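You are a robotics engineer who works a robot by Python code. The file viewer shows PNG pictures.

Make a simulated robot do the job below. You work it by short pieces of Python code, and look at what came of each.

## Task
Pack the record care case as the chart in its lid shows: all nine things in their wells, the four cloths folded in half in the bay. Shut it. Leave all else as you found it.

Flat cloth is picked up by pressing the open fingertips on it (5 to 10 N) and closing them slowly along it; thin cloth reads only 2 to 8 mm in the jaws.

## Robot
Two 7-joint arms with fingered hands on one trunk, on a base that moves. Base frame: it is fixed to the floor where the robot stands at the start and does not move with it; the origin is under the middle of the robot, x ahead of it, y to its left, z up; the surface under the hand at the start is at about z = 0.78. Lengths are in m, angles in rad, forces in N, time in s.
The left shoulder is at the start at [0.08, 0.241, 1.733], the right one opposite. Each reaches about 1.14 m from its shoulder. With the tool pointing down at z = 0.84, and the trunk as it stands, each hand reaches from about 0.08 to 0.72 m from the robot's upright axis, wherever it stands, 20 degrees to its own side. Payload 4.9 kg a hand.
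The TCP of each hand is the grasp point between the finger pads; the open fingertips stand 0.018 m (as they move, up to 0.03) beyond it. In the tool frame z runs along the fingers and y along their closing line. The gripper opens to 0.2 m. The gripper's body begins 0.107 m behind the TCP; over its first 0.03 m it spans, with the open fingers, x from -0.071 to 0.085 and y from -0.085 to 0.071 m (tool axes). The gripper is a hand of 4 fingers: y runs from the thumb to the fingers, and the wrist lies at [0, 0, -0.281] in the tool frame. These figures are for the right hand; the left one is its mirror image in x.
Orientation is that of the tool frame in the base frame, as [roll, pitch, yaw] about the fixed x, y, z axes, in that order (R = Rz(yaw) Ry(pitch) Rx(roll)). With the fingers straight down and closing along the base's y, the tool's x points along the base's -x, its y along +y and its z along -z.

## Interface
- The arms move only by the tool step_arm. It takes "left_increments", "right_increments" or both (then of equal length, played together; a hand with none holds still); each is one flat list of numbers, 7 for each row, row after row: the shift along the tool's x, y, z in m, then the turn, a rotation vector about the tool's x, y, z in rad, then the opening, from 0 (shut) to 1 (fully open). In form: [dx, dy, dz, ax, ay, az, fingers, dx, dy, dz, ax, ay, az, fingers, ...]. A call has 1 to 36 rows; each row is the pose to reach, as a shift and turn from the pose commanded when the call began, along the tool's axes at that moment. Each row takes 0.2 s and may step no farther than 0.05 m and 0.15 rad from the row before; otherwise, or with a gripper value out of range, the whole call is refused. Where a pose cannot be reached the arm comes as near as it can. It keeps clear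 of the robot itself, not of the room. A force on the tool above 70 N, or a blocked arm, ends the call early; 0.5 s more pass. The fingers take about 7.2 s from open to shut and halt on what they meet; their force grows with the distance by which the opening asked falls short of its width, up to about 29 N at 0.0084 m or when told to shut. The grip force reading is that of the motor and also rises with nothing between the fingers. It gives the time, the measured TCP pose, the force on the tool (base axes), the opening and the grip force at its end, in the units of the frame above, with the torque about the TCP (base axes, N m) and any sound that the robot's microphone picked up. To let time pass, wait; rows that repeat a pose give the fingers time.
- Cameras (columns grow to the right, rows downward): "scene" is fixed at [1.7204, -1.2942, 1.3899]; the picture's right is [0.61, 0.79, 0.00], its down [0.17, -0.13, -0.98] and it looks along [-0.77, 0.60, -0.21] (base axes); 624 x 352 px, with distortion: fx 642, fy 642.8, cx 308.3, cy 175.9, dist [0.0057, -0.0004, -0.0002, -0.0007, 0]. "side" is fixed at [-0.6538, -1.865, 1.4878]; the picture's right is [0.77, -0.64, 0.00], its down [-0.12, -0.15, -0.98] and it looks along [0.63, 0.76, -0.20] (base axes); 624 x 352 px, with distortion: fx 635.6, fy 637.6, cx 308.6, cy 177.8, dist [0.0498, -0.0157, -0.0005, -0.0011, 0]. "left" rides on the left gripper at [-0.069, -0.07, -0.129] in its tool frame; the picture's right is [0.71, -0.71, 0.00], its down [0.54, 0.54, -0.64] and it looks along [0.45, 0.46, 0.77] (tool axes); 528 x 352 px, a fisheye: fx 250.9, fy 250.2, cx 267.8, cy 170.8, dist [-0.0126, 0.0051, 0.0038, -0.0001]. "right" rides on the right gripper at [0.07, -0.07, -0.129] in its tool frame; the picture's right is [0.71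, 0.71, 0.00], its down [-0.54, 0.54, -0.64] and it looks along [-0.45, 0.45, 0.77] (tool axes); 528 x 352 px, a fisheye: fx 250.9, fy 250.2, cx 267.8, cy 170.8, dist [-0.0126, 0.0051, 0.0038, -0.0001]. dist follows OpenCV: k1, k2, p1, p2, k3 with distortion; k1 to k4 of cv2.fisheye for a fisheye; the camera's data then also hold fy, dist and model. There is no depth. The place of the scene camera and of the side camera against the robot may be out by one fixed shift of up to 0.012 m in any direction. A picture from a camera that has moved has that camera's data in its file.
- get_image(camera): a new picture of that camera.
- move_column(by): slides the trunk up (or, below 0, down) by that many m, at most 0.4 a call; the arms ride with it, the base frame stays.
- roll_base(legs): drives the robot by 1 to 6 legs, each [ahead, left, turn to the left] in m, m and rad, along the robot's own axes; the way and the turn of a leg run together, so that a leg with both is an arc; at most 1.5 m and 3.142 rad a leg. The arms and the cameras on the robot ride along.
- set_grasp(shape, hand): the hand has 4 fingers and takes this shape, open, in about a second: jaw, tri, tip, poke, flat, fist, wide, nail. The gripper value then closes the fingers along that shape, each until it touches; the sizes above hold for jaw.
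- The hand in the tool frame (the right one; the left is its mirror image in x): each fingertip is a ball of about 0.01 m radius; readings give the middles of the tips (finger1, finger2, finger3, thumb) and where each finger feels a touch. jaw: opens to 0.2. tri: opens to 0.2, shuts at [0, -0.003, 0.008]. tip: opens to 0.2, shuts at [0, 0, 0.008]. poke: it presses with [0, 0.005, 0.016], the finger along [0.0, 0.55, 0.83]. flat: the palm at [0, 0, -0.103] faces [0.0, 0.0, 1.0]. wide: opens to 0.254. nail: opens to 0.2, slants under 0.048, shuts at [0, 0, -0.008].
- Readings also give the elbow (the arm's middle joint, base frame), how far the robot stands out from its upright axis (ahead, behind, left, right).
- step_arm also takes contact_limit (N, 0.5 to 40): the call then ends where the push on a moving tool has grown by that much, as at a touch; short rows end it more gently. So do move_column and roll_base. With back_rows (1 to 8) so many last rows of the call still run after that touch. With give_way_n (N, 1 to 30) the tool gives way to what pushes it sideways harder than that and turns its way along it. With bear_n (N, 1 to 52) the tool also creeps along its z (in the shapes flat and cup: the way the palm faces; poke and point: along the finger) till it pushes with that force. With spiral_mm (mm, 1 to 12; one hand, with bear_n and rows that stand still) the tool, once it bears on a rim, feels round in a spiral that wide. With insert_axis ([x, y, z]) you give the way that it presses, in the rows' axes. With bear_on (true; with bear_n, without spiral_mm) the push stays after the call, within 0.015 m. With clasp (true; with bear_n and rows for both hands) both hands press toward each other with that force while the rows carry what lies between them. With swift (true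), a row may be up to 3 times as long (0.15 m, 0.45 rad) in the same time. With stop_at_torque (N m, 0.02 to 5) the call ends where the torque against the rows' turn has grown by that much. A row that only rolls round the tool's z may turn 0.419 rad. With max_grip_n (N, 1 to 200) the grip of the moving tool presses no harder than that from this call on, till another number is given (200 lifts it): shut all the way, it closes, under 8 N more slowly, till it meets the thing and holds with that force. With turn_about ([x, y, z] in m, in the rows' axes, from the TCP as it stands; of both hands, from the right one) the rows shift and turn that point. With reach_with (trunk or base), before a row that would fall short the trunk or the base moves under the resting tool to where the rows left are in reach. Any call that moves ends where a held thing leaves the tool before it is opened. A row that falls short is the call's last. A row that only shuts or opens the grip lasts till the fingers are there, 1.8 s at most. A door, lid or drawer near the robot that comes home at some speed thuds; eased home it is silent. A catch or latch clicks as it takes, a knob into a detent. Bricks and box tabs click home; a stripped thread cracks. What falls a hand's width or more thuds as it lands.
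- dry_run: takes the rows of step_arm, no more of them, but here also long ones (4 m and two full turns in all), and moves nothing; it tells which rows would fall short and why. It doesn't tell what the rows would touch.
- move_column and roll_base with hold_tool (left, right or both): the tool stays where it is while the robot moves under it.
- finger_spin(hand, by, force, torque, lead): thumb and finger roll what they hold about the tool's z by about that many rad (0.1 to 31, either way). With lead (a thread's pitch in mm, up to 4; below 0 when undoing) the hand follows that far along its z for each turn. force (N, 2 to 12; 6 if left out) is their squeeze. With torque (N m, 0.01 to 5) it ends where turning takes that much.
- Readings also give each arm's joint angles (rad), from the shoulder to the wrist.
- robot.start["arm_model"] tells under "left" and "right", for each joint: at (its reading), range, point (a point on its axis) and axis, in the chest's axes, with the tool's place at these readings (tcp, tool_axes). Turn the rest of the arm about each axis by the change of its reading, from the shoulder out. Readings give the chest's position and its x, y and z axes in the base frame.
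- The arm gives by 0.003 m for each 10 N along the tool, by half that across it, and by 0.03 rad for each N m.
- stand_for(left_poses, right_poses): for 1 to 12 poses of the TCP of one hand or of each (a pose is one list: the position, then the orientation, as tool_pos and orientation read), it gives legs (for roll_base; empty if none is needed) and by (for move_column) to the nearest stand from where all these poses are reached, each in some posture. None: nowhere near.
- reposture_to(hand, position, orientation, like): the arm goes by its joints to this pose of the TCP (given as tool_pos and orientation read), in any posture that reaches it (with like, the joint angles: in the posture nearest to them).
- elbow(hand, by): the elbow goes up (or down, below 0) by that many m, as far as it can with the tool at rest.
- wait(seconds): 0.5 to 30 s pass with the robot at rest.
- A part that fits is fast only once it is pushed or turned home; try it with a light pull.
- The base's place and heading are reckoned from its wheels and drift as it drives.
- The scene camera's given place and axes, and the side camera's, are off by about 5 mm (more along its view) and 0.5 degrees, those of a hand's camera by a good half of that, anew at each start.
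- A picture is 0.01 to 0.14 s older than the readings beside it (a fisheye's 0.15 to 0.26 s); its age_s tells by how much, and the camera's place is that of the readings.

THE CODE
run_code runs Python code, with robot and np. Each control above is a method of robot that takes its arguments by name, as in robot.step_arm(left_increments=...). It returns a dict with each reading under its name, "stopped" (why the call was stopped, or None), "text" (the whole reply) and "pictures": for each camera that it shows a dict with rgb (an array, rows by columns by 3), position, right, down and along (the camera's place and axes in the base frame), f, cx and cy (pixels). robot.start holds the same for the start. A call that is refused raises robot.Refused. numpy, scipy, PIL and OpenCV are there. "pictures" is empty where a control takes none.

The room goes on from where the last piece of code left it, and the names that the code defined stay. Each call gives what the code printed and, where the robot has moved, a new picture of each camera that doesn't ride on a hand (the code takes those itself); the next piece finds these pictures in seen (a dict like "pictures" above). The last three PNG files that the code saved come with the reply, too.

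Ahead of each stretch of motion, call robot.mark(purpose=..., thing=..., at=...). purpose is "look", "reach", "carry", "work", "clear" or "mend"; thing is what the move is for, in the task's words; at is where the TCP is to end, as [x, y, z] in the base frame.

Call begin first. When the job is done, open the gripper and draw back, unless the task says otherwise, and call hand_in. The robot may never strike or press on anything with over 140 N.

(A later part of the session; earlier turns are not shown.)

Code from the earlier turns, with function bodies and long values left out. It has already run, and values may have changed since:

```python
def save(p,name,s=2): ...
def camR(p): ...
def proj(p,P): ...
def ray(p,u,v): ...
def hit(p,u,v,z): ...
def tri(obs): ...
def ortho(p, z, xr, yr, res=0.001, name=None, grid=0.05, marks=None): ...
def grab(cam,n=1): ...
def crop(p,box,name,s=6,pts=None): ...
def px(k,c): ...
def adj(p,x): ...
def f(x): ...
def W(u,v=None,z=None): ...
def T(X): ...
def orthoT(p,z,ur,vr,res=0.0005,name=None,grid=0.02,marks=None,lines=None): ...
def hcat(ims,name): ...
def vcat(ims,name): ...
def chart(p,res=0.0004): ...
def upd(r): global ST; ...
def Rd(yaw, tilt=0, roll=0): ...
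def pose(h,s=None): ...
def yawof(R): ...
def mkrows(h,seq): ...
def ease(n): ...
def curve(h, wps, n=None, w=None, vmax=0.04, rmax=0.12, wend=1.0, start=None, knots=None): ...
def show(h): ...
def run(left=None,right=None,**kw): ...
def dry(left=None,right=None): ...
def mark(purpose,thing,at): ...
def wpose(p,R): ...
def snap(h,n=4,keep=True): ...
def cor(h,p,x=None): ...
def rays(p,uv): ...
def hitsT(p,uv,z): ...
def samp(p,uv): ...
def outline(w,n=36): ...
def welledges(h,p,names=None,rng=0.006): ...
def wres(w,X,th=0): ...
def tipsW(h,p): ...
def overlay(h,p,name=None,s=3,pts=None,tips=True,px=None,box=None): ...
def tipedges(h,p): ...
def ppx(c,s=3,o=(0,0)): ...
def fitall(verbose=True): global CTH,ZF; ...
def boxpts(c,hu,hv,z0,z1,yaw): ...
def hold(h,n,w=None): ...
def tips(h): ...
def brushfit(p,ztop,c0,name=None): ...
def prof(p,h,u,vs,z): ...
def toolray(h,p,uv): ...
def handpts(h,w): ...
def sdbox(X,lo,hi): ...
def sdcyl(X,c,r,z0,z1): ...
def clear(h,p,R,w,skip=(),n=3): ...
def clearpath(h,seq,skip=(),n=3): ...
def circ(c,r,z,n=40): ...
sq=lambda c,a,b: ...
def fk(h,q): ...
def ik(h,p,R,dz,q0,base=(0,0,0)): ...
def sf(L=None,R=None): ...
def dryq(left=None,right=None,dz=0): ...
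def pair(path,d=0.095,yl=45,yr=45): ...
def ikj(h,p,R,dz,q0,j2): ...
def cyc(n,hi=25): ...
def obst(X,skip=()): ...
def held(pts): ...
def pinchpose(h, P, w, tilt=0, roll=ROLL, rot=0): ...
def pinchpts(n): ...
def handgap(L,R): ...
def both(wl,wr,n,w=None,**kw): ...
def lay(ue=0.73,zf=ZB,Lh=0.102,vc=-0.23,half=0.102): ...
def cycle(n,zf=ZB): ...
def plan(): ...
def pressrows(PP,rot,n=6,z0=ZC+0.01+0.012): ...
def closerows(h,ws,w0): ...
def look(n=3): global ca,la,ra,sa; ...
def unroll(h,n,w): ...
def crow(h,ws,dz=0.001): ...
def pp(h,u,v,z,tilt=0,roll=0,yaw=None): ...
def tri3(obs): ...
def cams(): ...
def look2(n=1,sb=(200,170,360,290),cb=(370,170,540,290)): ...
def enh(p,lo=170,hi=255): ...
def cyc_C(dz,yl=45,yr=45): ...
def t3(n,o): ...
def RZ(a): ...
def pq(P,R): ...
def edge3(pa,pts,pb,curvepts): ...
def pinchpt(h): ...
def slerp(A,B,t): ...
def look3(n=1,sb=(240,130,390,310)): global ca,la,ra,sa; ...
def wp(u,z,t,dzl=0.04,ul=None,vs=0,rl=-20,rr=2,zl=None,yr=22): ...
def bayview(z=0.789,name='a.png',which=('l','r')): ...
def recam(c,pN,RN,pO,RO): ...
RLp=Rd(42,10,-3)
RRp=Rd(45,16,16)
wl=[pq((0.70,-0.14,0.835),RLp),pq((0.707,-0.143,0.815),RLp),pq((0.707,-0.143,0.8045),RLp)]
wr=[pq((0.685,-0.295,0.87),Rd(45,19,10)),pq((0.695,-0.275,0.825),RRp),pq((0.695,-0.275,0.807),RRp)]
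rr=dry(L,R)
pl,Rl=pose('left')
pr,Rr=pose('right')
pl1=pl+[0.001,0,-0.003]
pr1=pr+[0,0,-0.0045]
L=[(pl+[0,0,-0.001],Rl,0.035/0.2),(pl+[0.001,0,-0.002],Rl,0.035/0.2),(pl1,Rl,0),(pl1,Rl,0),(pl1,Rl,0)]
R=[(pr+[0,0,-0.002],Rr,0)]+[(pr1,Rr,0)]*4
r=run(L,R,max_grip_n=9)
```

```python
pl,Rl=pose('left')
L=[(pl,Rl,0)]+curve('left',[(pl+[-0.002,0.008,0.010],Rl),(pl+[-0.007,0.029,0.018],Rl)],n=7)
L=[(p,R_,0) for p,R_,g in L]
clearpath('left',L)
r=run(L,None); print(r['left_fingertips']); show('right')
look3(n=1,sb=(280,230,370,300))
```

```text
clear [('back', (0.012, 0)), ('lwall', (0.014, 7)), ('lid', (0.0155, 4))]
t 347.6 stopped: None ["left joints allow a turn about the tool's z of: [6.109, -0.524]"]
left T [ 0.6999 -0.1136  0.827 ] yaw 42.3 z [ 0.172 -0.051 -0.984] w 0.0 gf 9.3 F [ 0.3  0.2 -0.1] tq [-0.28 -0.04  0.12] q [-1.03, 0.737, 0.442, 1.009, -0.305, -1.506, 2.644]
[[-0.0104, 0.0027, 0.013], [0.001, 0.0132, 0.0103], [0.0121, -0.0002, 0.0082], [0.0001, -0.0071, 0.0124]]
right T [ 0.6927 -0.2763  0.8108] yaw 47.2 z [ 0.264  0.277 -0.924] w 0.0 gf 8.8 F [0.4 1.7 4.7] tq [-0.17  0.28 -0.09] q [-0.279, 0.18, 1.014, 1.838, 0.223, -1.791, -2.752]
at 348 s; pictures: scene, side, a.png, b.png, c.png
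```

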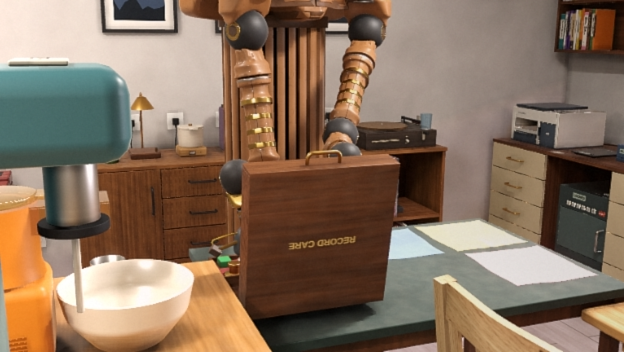

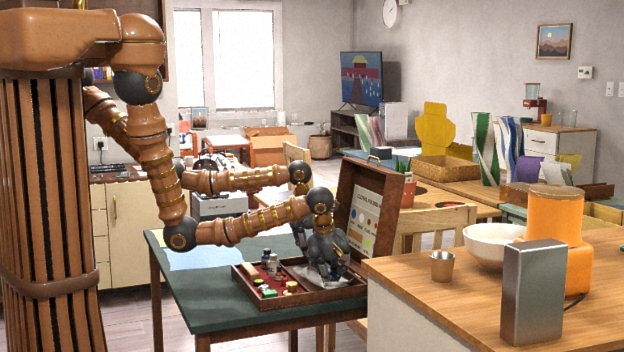

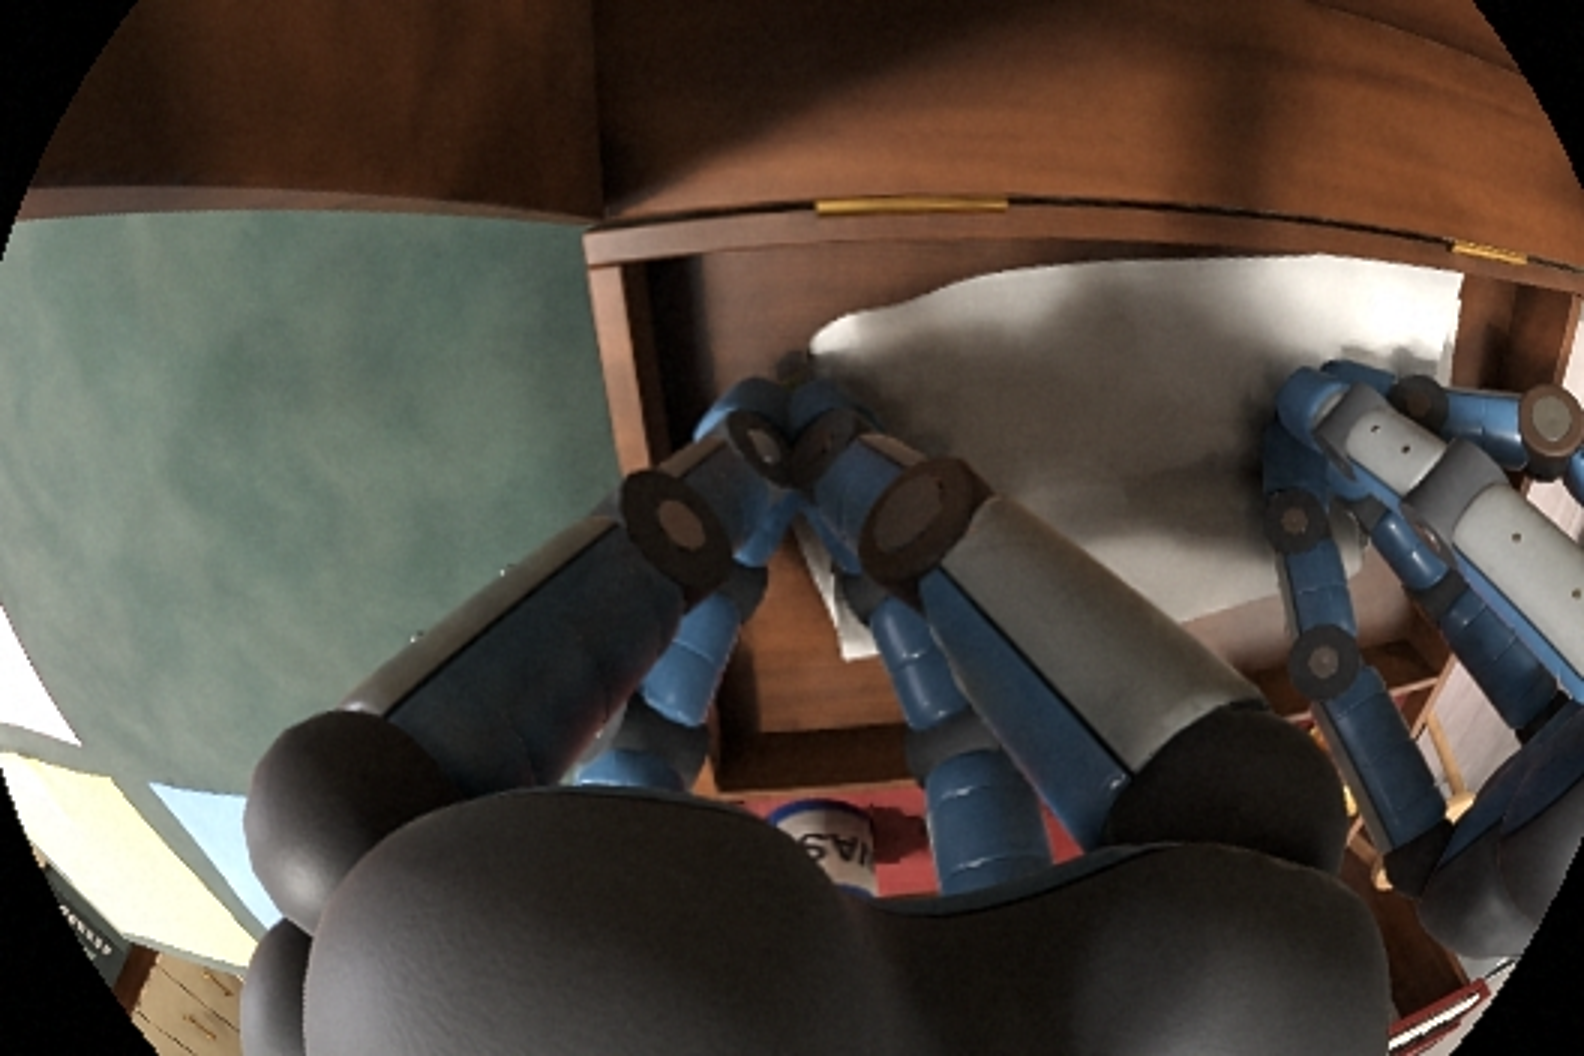

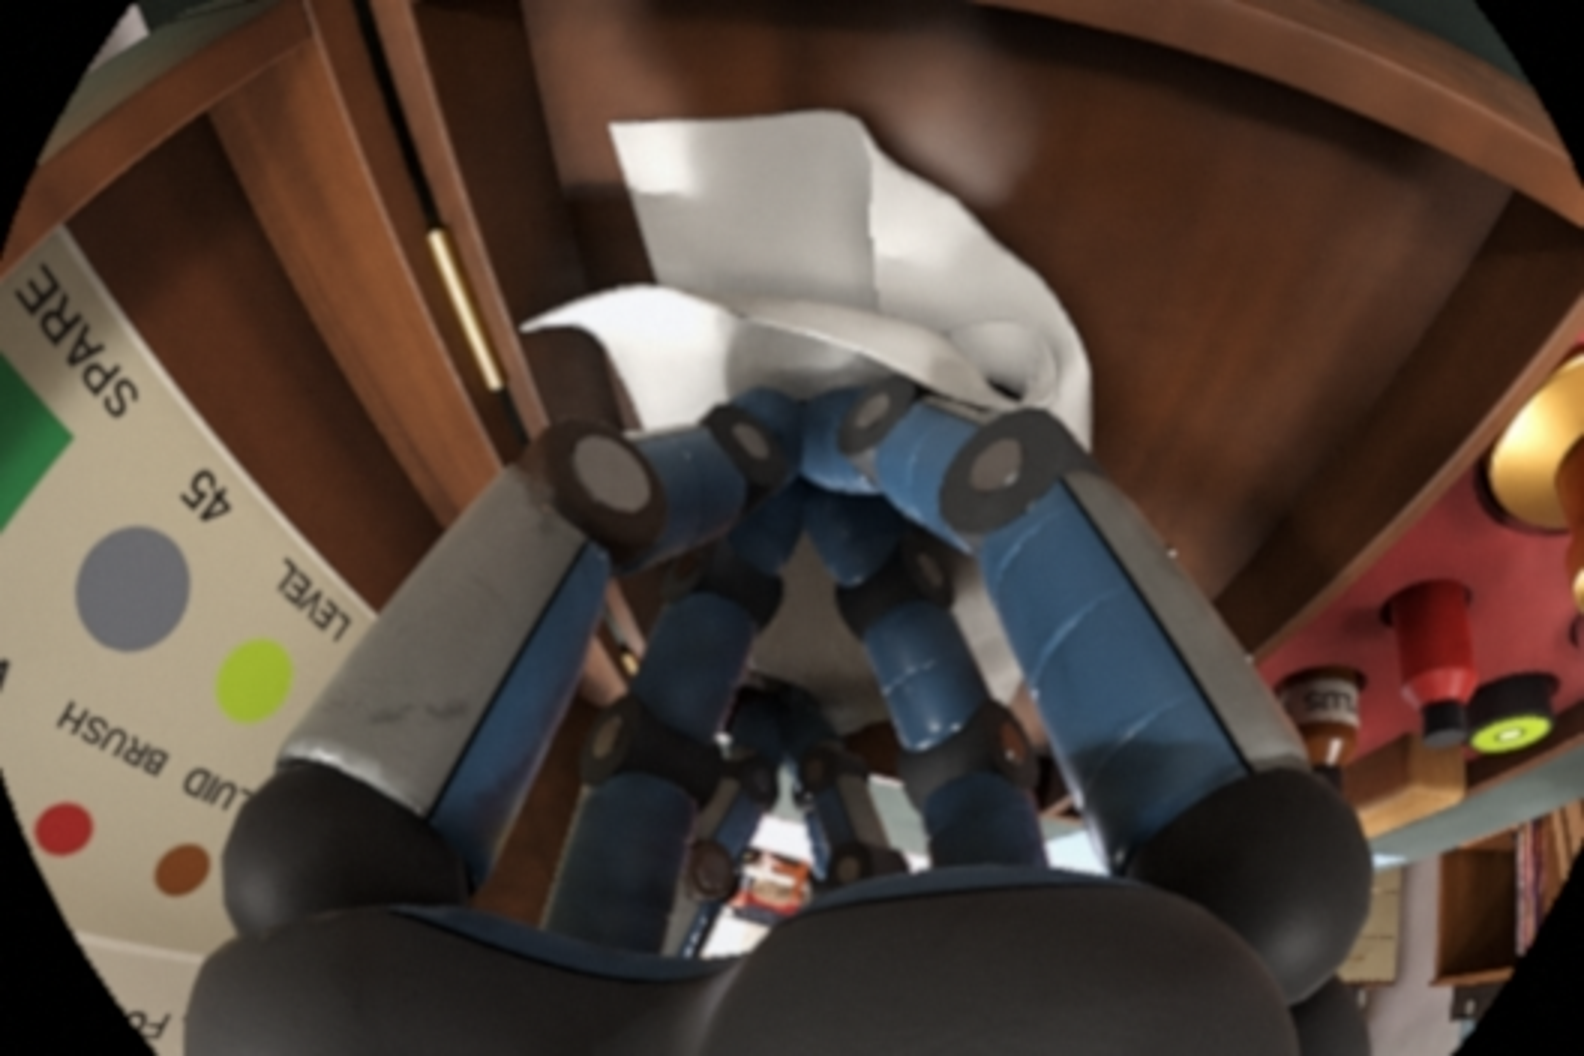

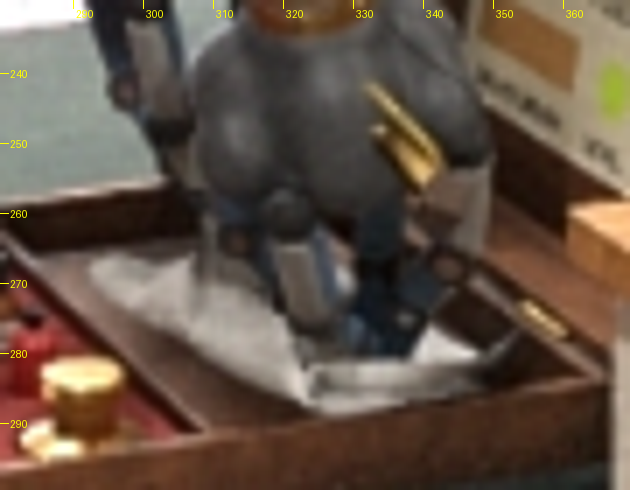

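```python
import inspect
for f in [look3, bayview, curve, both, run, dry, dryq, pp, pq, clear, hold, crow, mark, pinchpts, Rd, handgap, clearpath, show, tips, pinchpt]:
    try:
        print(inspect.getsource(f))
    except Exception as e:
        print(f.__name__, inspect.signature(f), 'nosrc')
look3(0)
```

```text
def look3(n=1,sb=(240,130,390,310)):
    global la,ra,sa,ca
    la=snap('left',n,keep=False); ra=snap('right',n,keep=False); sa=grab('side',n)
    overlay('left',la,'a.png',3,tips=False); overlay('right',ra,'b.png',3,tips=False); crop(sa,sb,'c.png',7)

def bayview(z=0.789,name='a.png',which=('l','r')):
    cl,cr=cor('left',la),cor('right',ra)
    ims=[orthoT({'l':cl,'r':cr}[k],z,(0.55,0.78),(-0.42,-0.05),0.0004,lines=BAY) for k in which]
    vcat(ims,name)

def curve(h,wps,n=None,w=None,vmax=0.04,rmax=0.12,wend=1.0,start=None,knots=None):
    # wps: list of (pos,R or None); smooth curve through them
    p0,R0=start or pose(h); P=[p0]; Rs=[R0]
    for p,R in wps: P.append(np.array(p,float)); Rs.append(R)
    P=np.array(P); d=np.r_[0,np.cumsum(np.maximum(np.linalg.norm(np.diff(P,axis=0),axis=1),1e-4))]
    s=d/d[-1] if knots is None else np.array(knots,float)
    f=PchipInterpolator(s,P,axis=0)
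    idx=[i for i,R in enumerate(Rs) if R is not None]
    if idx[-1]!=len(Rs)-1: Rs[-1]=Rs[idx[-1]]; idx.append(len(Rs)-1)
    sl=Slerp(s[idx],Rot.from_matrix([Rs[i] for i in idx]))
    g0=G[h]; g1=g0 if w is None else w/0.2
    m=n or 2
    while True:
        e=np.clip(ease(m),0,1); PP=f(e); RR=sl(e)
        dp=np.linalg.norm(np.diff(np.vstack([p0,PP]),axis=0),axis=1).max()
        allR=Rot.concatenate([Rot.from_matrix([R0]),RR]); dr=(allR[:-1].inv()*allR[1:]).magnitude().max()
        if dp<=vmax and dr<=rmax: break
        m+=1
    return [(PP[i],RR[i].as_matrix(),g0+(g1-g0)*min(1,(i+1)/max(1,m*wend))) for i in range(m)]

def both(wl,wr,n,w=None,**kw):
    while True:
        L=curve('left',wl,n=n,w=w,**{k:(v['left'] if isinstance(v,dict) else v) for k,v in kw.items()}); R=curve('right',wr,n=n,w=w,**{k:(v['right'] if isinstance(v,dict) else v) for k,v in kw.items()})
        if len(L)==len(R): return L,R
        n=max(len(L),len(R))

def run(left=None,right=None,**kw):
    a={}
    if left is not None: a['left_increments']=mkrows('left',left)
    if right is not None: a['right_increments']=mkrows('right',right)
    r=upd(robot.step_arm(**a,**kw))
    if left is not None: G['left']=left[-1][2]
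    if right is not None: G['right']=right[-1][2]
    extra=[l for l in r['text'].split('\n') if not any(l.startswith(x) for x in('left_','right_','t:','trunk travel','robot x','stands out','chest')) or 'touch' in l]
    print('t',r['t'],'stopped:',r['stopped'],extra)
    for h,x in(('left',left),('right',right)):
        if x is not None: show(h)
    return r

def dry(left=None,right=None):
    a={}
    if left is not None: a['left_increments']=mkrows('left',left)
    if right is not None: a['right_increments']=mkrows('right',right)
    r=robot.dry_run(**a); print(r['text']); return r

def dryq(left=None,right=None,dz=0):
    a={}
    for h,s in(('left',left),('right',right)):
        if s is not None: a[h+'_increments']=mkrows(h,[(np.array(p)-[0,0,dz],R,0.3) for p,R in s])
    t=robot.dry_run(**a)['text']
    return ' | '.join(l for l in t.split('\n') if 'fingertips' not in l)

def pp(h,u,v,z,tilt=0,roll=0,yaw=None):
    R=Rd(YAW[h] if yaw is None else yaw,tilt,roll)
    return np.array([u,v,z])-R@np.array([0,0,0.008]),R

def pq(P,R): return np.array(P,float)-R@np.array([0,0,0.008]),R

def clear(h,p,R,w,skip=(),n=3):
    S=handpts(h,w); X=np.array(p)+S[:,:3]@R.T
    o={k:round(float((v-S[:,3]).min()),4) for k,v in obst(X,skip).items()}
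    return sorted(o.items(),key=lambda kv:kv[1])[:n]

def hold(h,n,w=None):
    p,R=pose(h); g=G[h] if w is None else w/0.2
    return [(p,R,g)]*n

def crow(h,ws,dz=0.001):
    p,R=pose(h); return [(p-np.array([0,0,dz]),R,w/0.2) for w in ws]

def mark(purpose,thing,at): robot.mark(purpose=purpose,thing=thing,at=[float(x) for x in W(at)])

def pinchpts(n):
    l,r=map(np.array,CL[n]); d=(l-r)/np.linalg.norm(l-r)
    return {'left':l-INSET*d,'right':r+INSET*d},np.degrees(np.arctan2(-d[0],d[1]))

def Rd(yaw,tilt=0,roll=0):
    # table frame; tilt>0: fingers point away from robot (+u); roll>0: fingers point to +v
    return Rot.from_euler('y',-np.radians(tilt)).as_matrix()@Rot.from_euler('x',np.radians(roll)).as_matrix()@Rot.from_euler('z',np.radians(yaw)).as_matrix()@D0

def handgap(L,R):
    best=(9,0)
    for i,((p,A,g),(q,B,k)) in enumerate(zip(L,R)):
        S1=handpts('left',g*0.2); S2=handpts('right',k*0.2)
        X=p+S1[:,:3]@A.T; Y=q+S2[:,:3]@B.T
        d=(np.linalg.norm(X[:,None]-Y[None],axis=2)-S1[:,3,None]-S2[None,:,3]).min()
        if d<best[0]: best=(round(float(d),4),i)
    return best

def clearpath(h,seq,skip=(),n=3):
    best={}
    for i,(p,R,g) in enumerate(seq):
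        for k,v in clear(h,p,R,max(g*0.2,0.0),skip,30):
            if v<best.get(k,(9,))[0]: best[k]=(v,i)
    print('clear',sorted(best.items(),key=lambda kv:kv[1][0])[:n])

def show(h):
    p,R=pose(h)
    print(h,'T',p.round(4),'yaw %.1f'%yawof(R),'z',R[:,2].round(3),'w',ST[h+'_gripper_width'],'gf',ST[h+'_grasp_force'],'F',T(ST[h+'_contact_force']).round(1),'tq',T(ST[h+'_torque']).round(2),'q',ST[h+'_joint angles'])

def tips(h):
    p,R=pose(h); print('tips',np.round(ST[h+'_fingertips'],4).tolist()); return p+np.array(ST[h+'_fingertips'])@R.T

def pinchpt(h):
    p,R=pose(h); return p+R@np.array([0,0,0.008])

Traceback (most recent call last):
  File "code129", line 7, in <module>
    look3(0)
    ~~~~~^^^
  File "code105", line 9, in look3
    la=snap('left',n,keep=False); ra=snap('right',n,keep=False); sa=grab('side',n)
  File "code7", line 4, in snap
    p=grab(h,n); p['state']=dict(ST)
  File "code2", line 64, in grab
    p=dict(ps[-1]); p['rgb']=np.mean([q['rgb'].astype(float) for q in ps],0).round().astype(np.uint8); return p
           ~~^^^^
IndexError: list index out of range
at 348 s; pictures: none, as the robot has not moved
```

```python
look3(2)
show('left'); show('right')
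```

```text
left T [ 0.6999 -0.1136  0.827 ] yaw 42.3 z [ 0.172 -0.051 -0.984] w 0.0 gf 9.3 F [ 0.3  0.2 -0.1] tq [-0.28 -0.04  0.12] q [-1.03, 0.737, 0.442, 1.009, -0.305, -1.506, 2.644]
right T [ 0.6927 -0.2763  0.8108] yaw 47.2 z [ 0.264  0.277 -0.924] w 0.0 gf 8.8 F [0.4 1.7 4.7] tq [-0.17  0.28 -0.09] q [-0.279, 0.18, 1.014, 1.838, 0.223, -1.791, -2.752]
at 348 s; pictures: a.png, b.png, c.png
```

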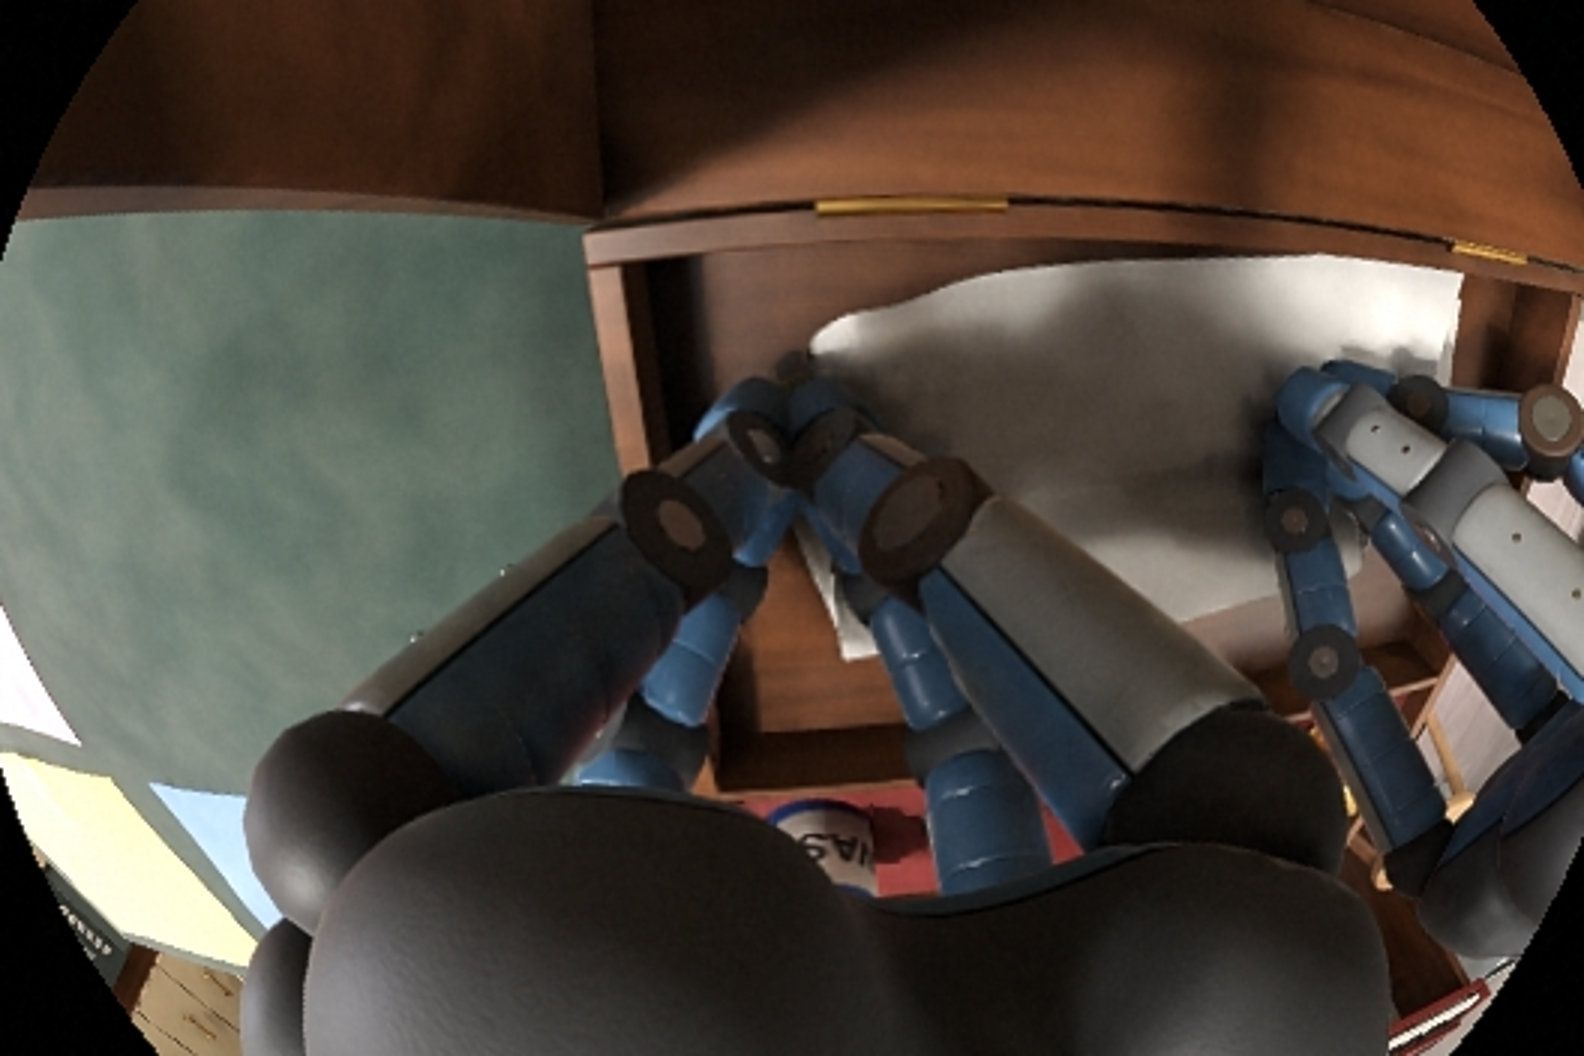

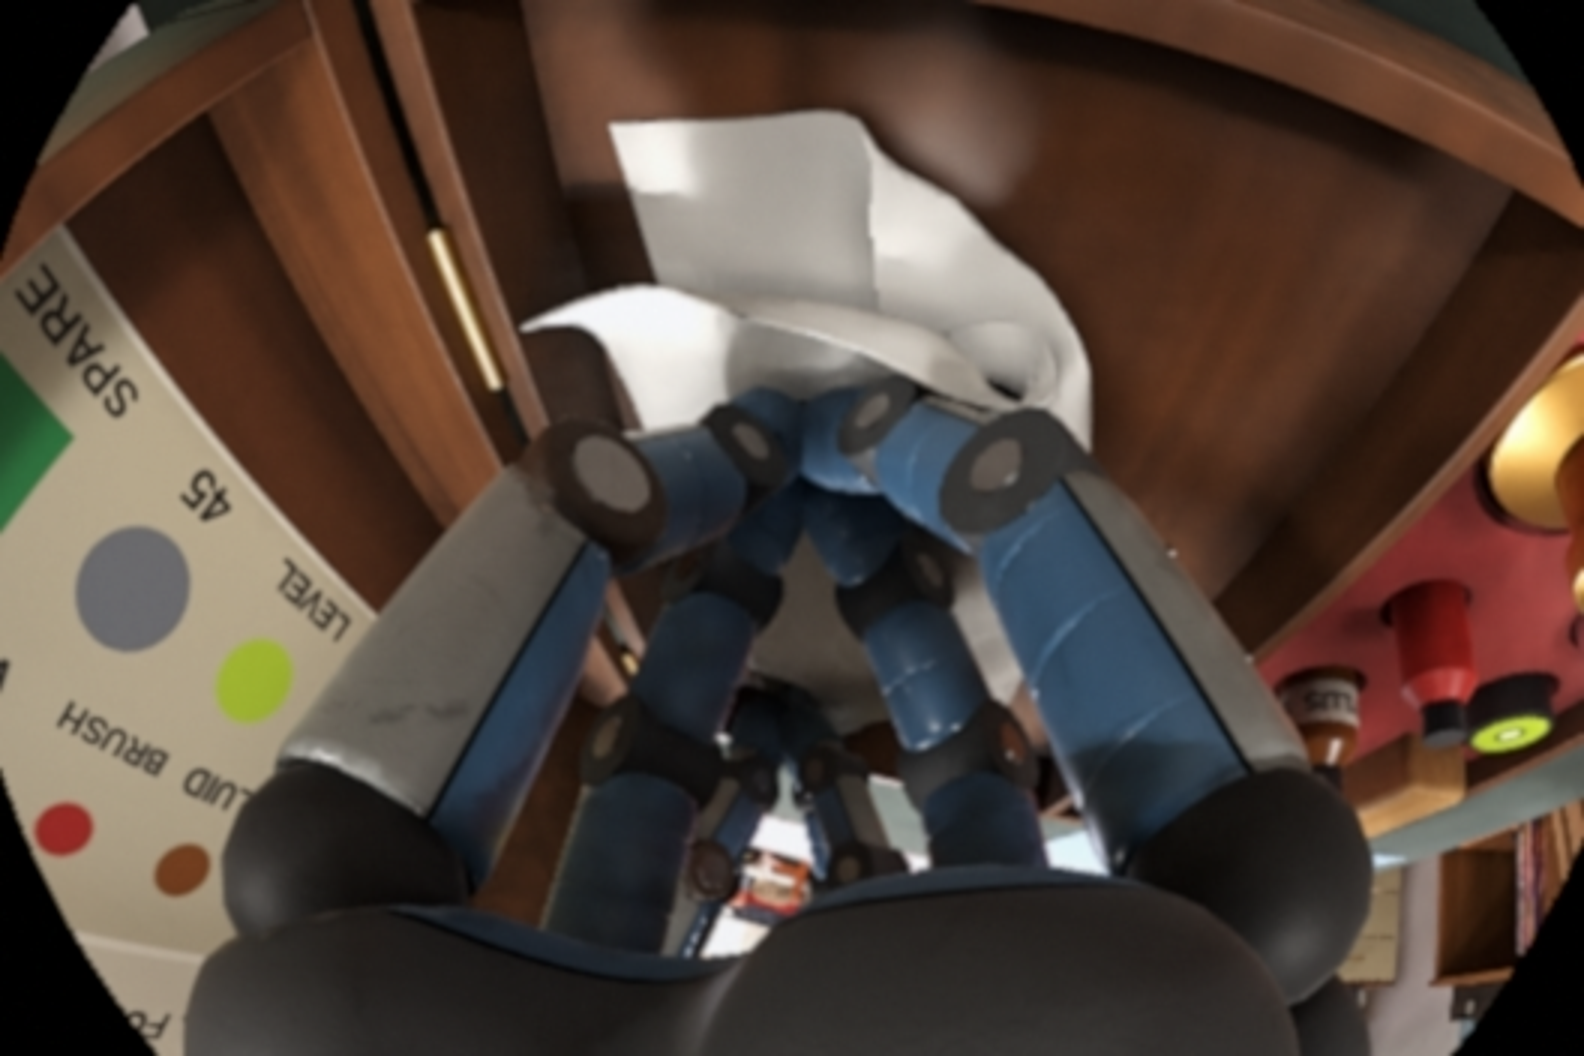

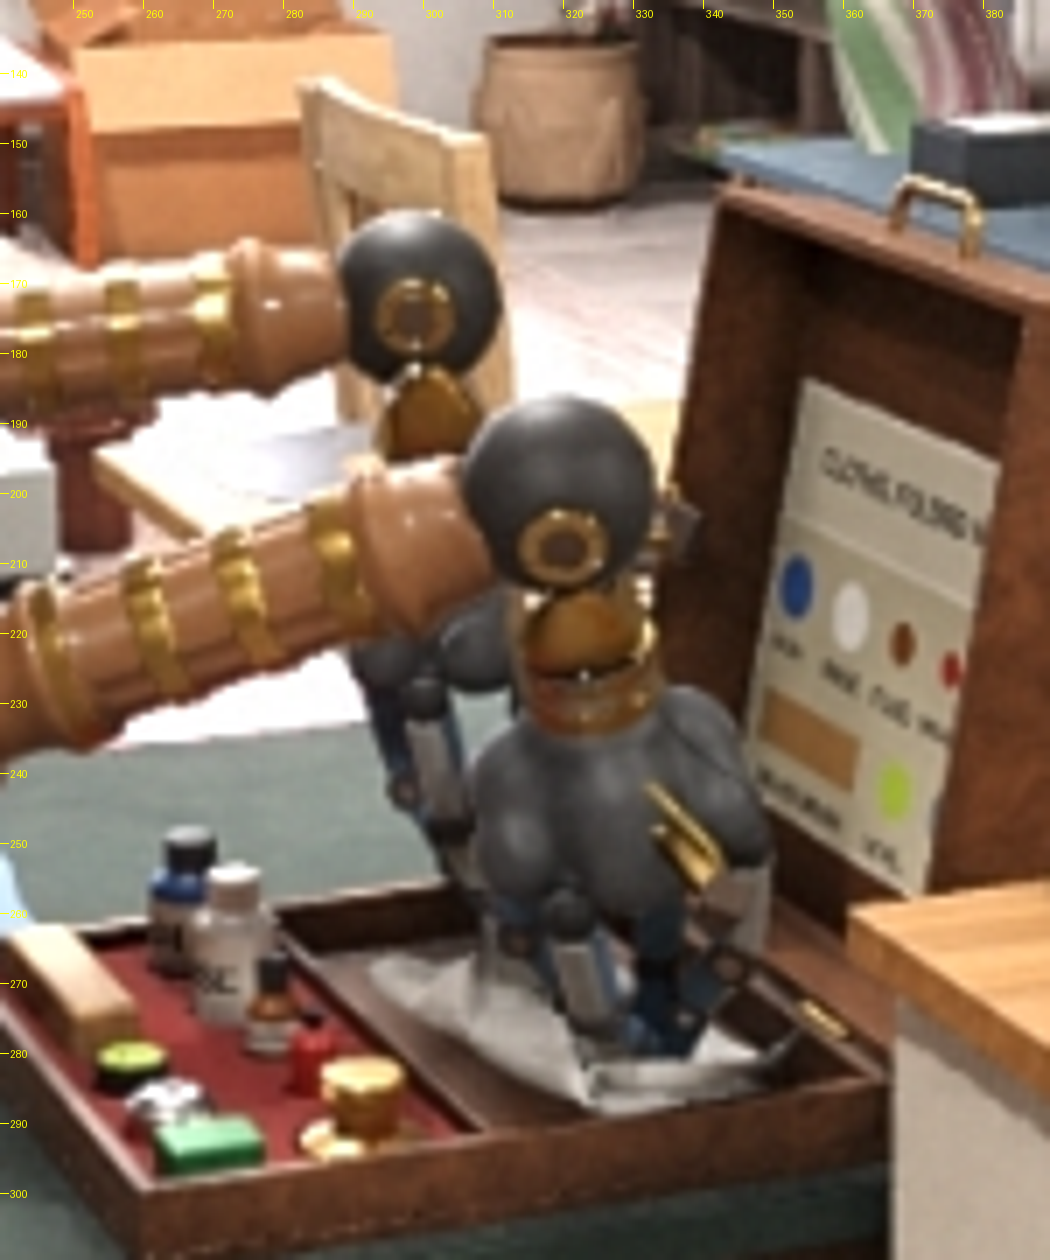

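```python
pL,RL=pose('left'); pR,RR=pose('right')
mark('mend','white cloth',(0.694,-0.113,0.815))
L=curve('left',[((0.694,-0.1135,0.815),RL)],n=3)
p,R,_=L[-1]
L+= [(p,R,0.026/0.2)]*2
clearpath('left',L)
run(L,None,max_grip_n=9)
mark('clear','white cloth',(0.675,-0.125,0.89))
L=curve('left',[((0.693,-0.114,0.835),RL),((0.672,-0.118,0.89),RL)],n=6,w=0.04)
Rr=curve('right',[((0.689,-0.28,0.83),RR),((0.67,-0.30,0.885),RR)],n=6,w=0.0)
clearpath('left',L); clearpath('right',Rr); print(len(L),len(Rr),handgap(L,Rr))
run(L,Rr)
robot.wait(seconds=0.5)
look3(2)
```

```text
clear [('lwall', (-0.002, 3)), ('lid', (0.0157, 0)), ('back', (0.0188, 3))]
t 349.7 stopped: None ['left_touch: [-, [-0.0041, 0.0483, -0.0049], -, -]', "left joints allow a turn about the tool's z of: [6.109, -0.524]"]
left T [ 0.6951 -0.1174  0.8177] yaw 42.4 z [ 0.172 -0.048 -0.984] w 0.0262 gf 0.0 F [ 3.5 -9.8  5. ] tq [0.21 0.46 0.11] q [-1.037, 0.726, 0.442, 1.002, -0.304, -1.491, 2.655]
clear [('lwall', (0.0055, 0)), ('lid', (0.0177, 0)), ('back', (0.0223, 0))]
clear [('counter', (0.0193, 0)), ('back', (0.0287, 0)), ('lid', (0.0349, 0))]
6 6 (0.0609, 0)
t 351.4 stopped: None ["left joints allow a turn about the tool's z of: [6.283, -0.524]", "right joints allow a turn about the tool's z of: [1.745, -0.175]"]
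left T [ 0.6703 -0.1127  0.8873] yaw 42.3 z [ 0.173 -0.049 -0.984] w 0.0392 gf 0.2 F [-0.5 -1.3  1.1] tq [ 0.35 -0.01 -0.01] q [-1.087, 0.689, 0.44, 1.244, -0.298, -1.688, 2.635]
right T [ 0.6699 -0.2999  0.8844] yaw 47.2 z [ 0.265  0.278 -0.923] w 0.0 gf 2.9 F [-0.1  1.6  0.7] tq [-0.29  0.03 -0.22] q [-0.195, 0.223, 0.995, 1.991, 0.211, -1.991, -2.78]
at 352 s; pictures: scene, side, a.png, b.png, c.png
```

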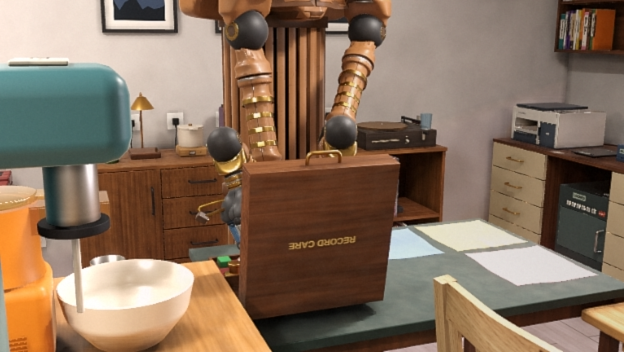

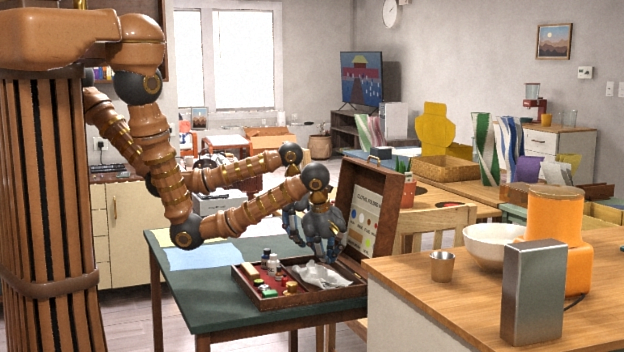

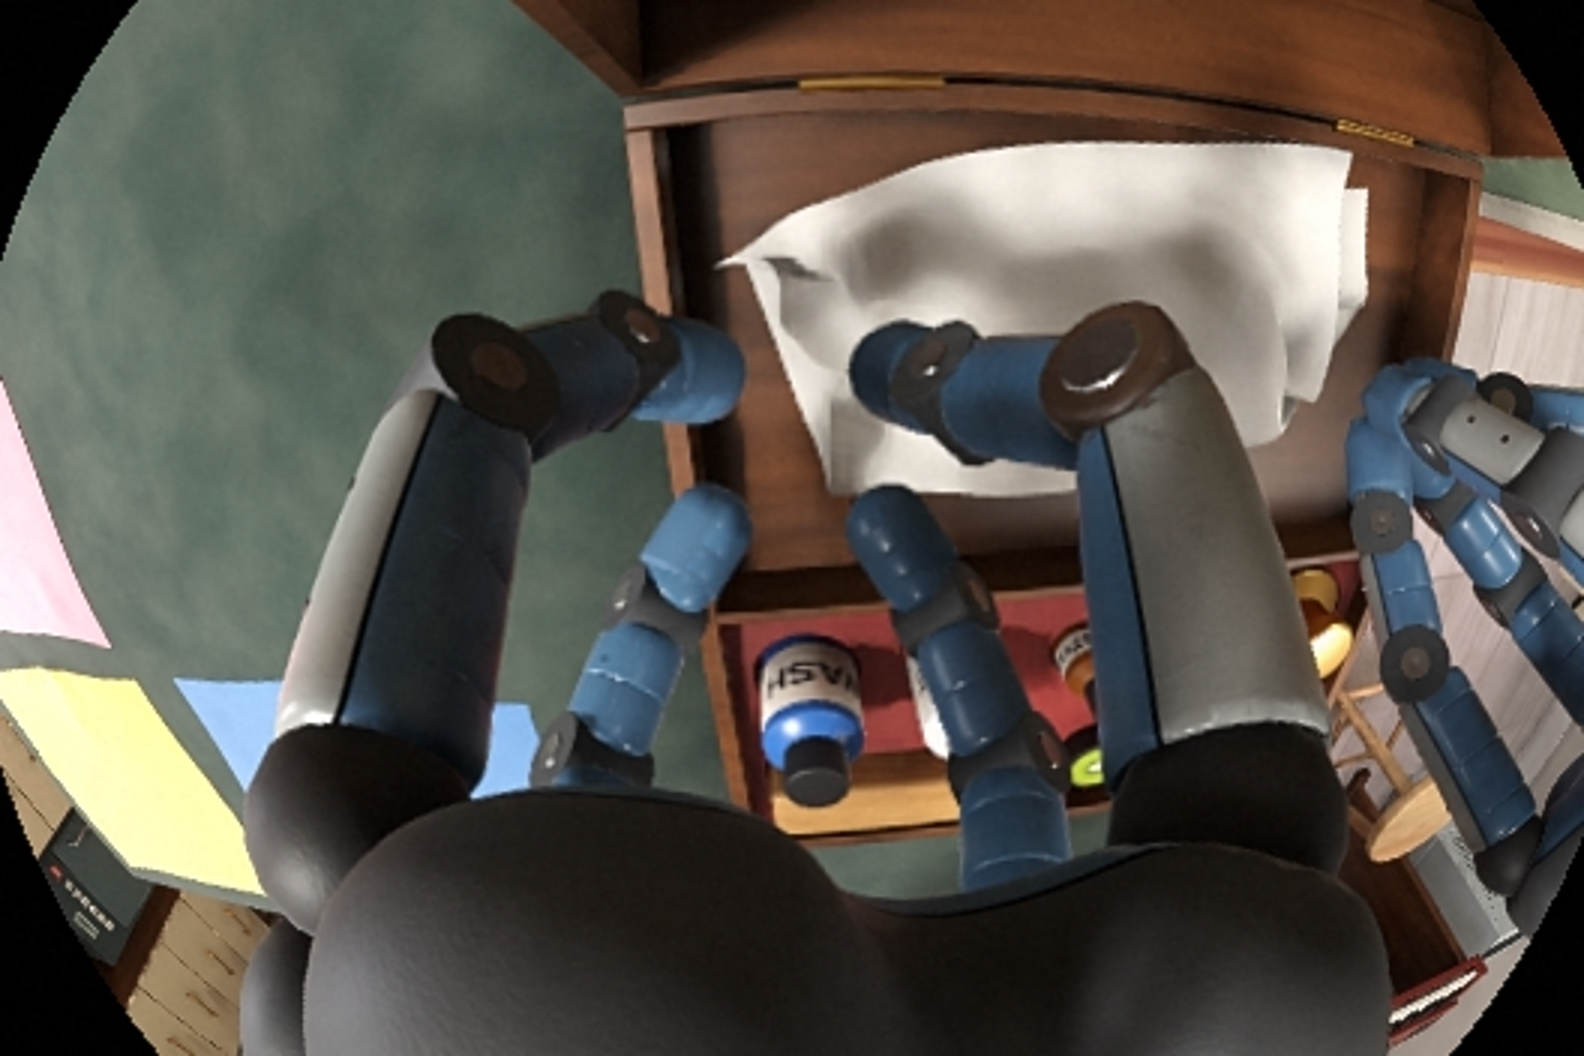

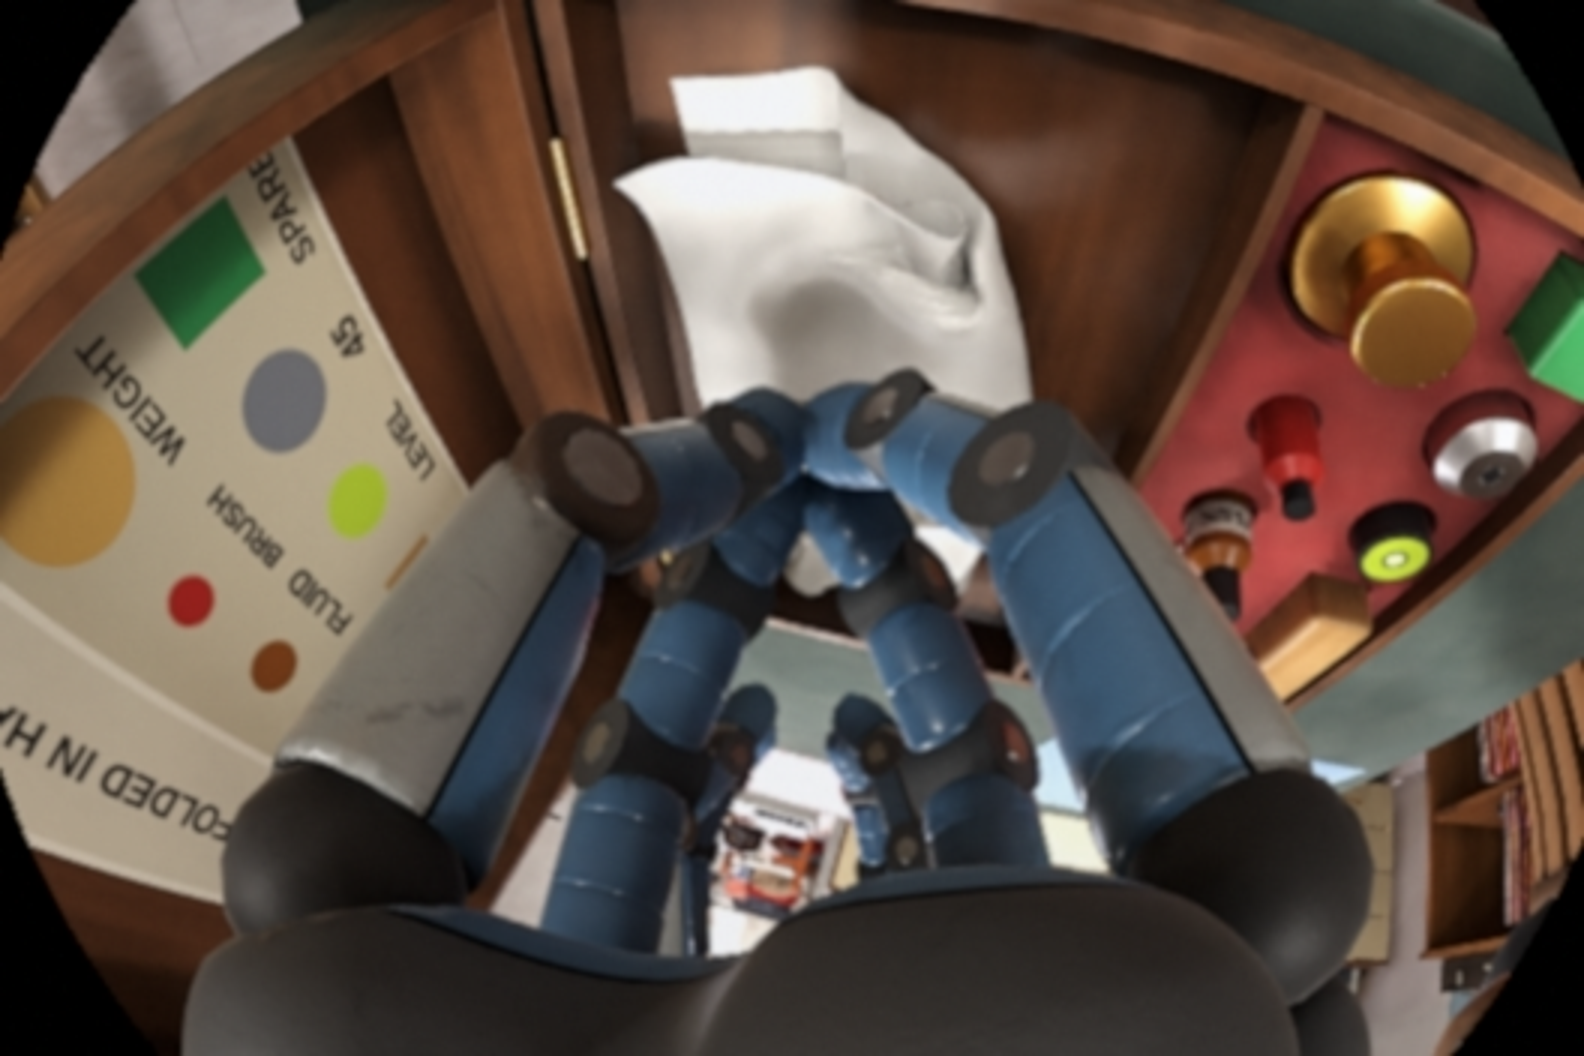

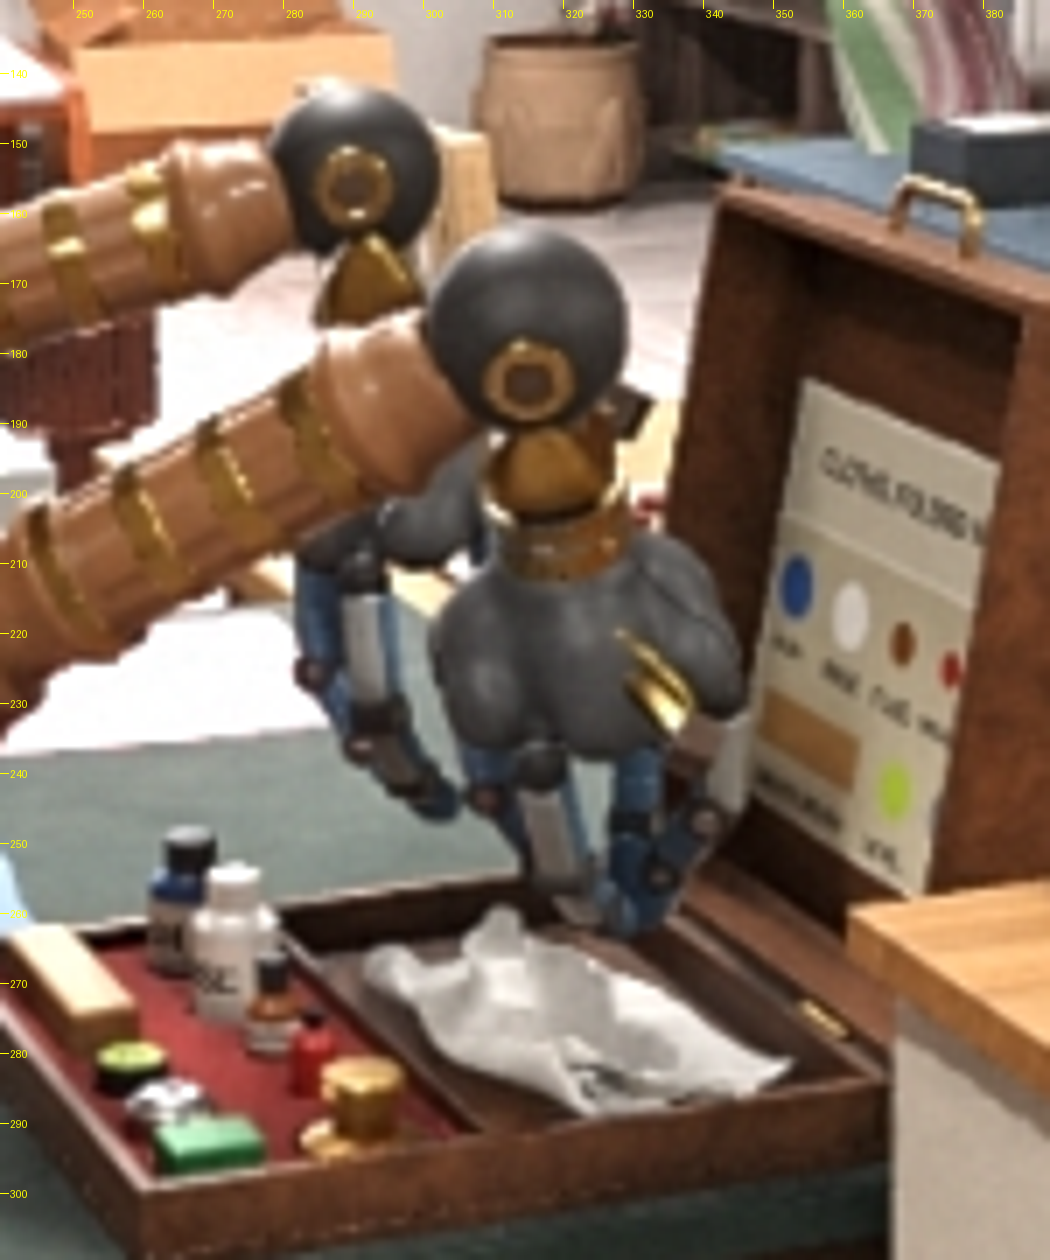

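```python
bayview(0.792,'a.png')
crop(la,(225,35,475,185),'b.png',6)
```

```text
at 352 s; pictures: a.png, b.png
```

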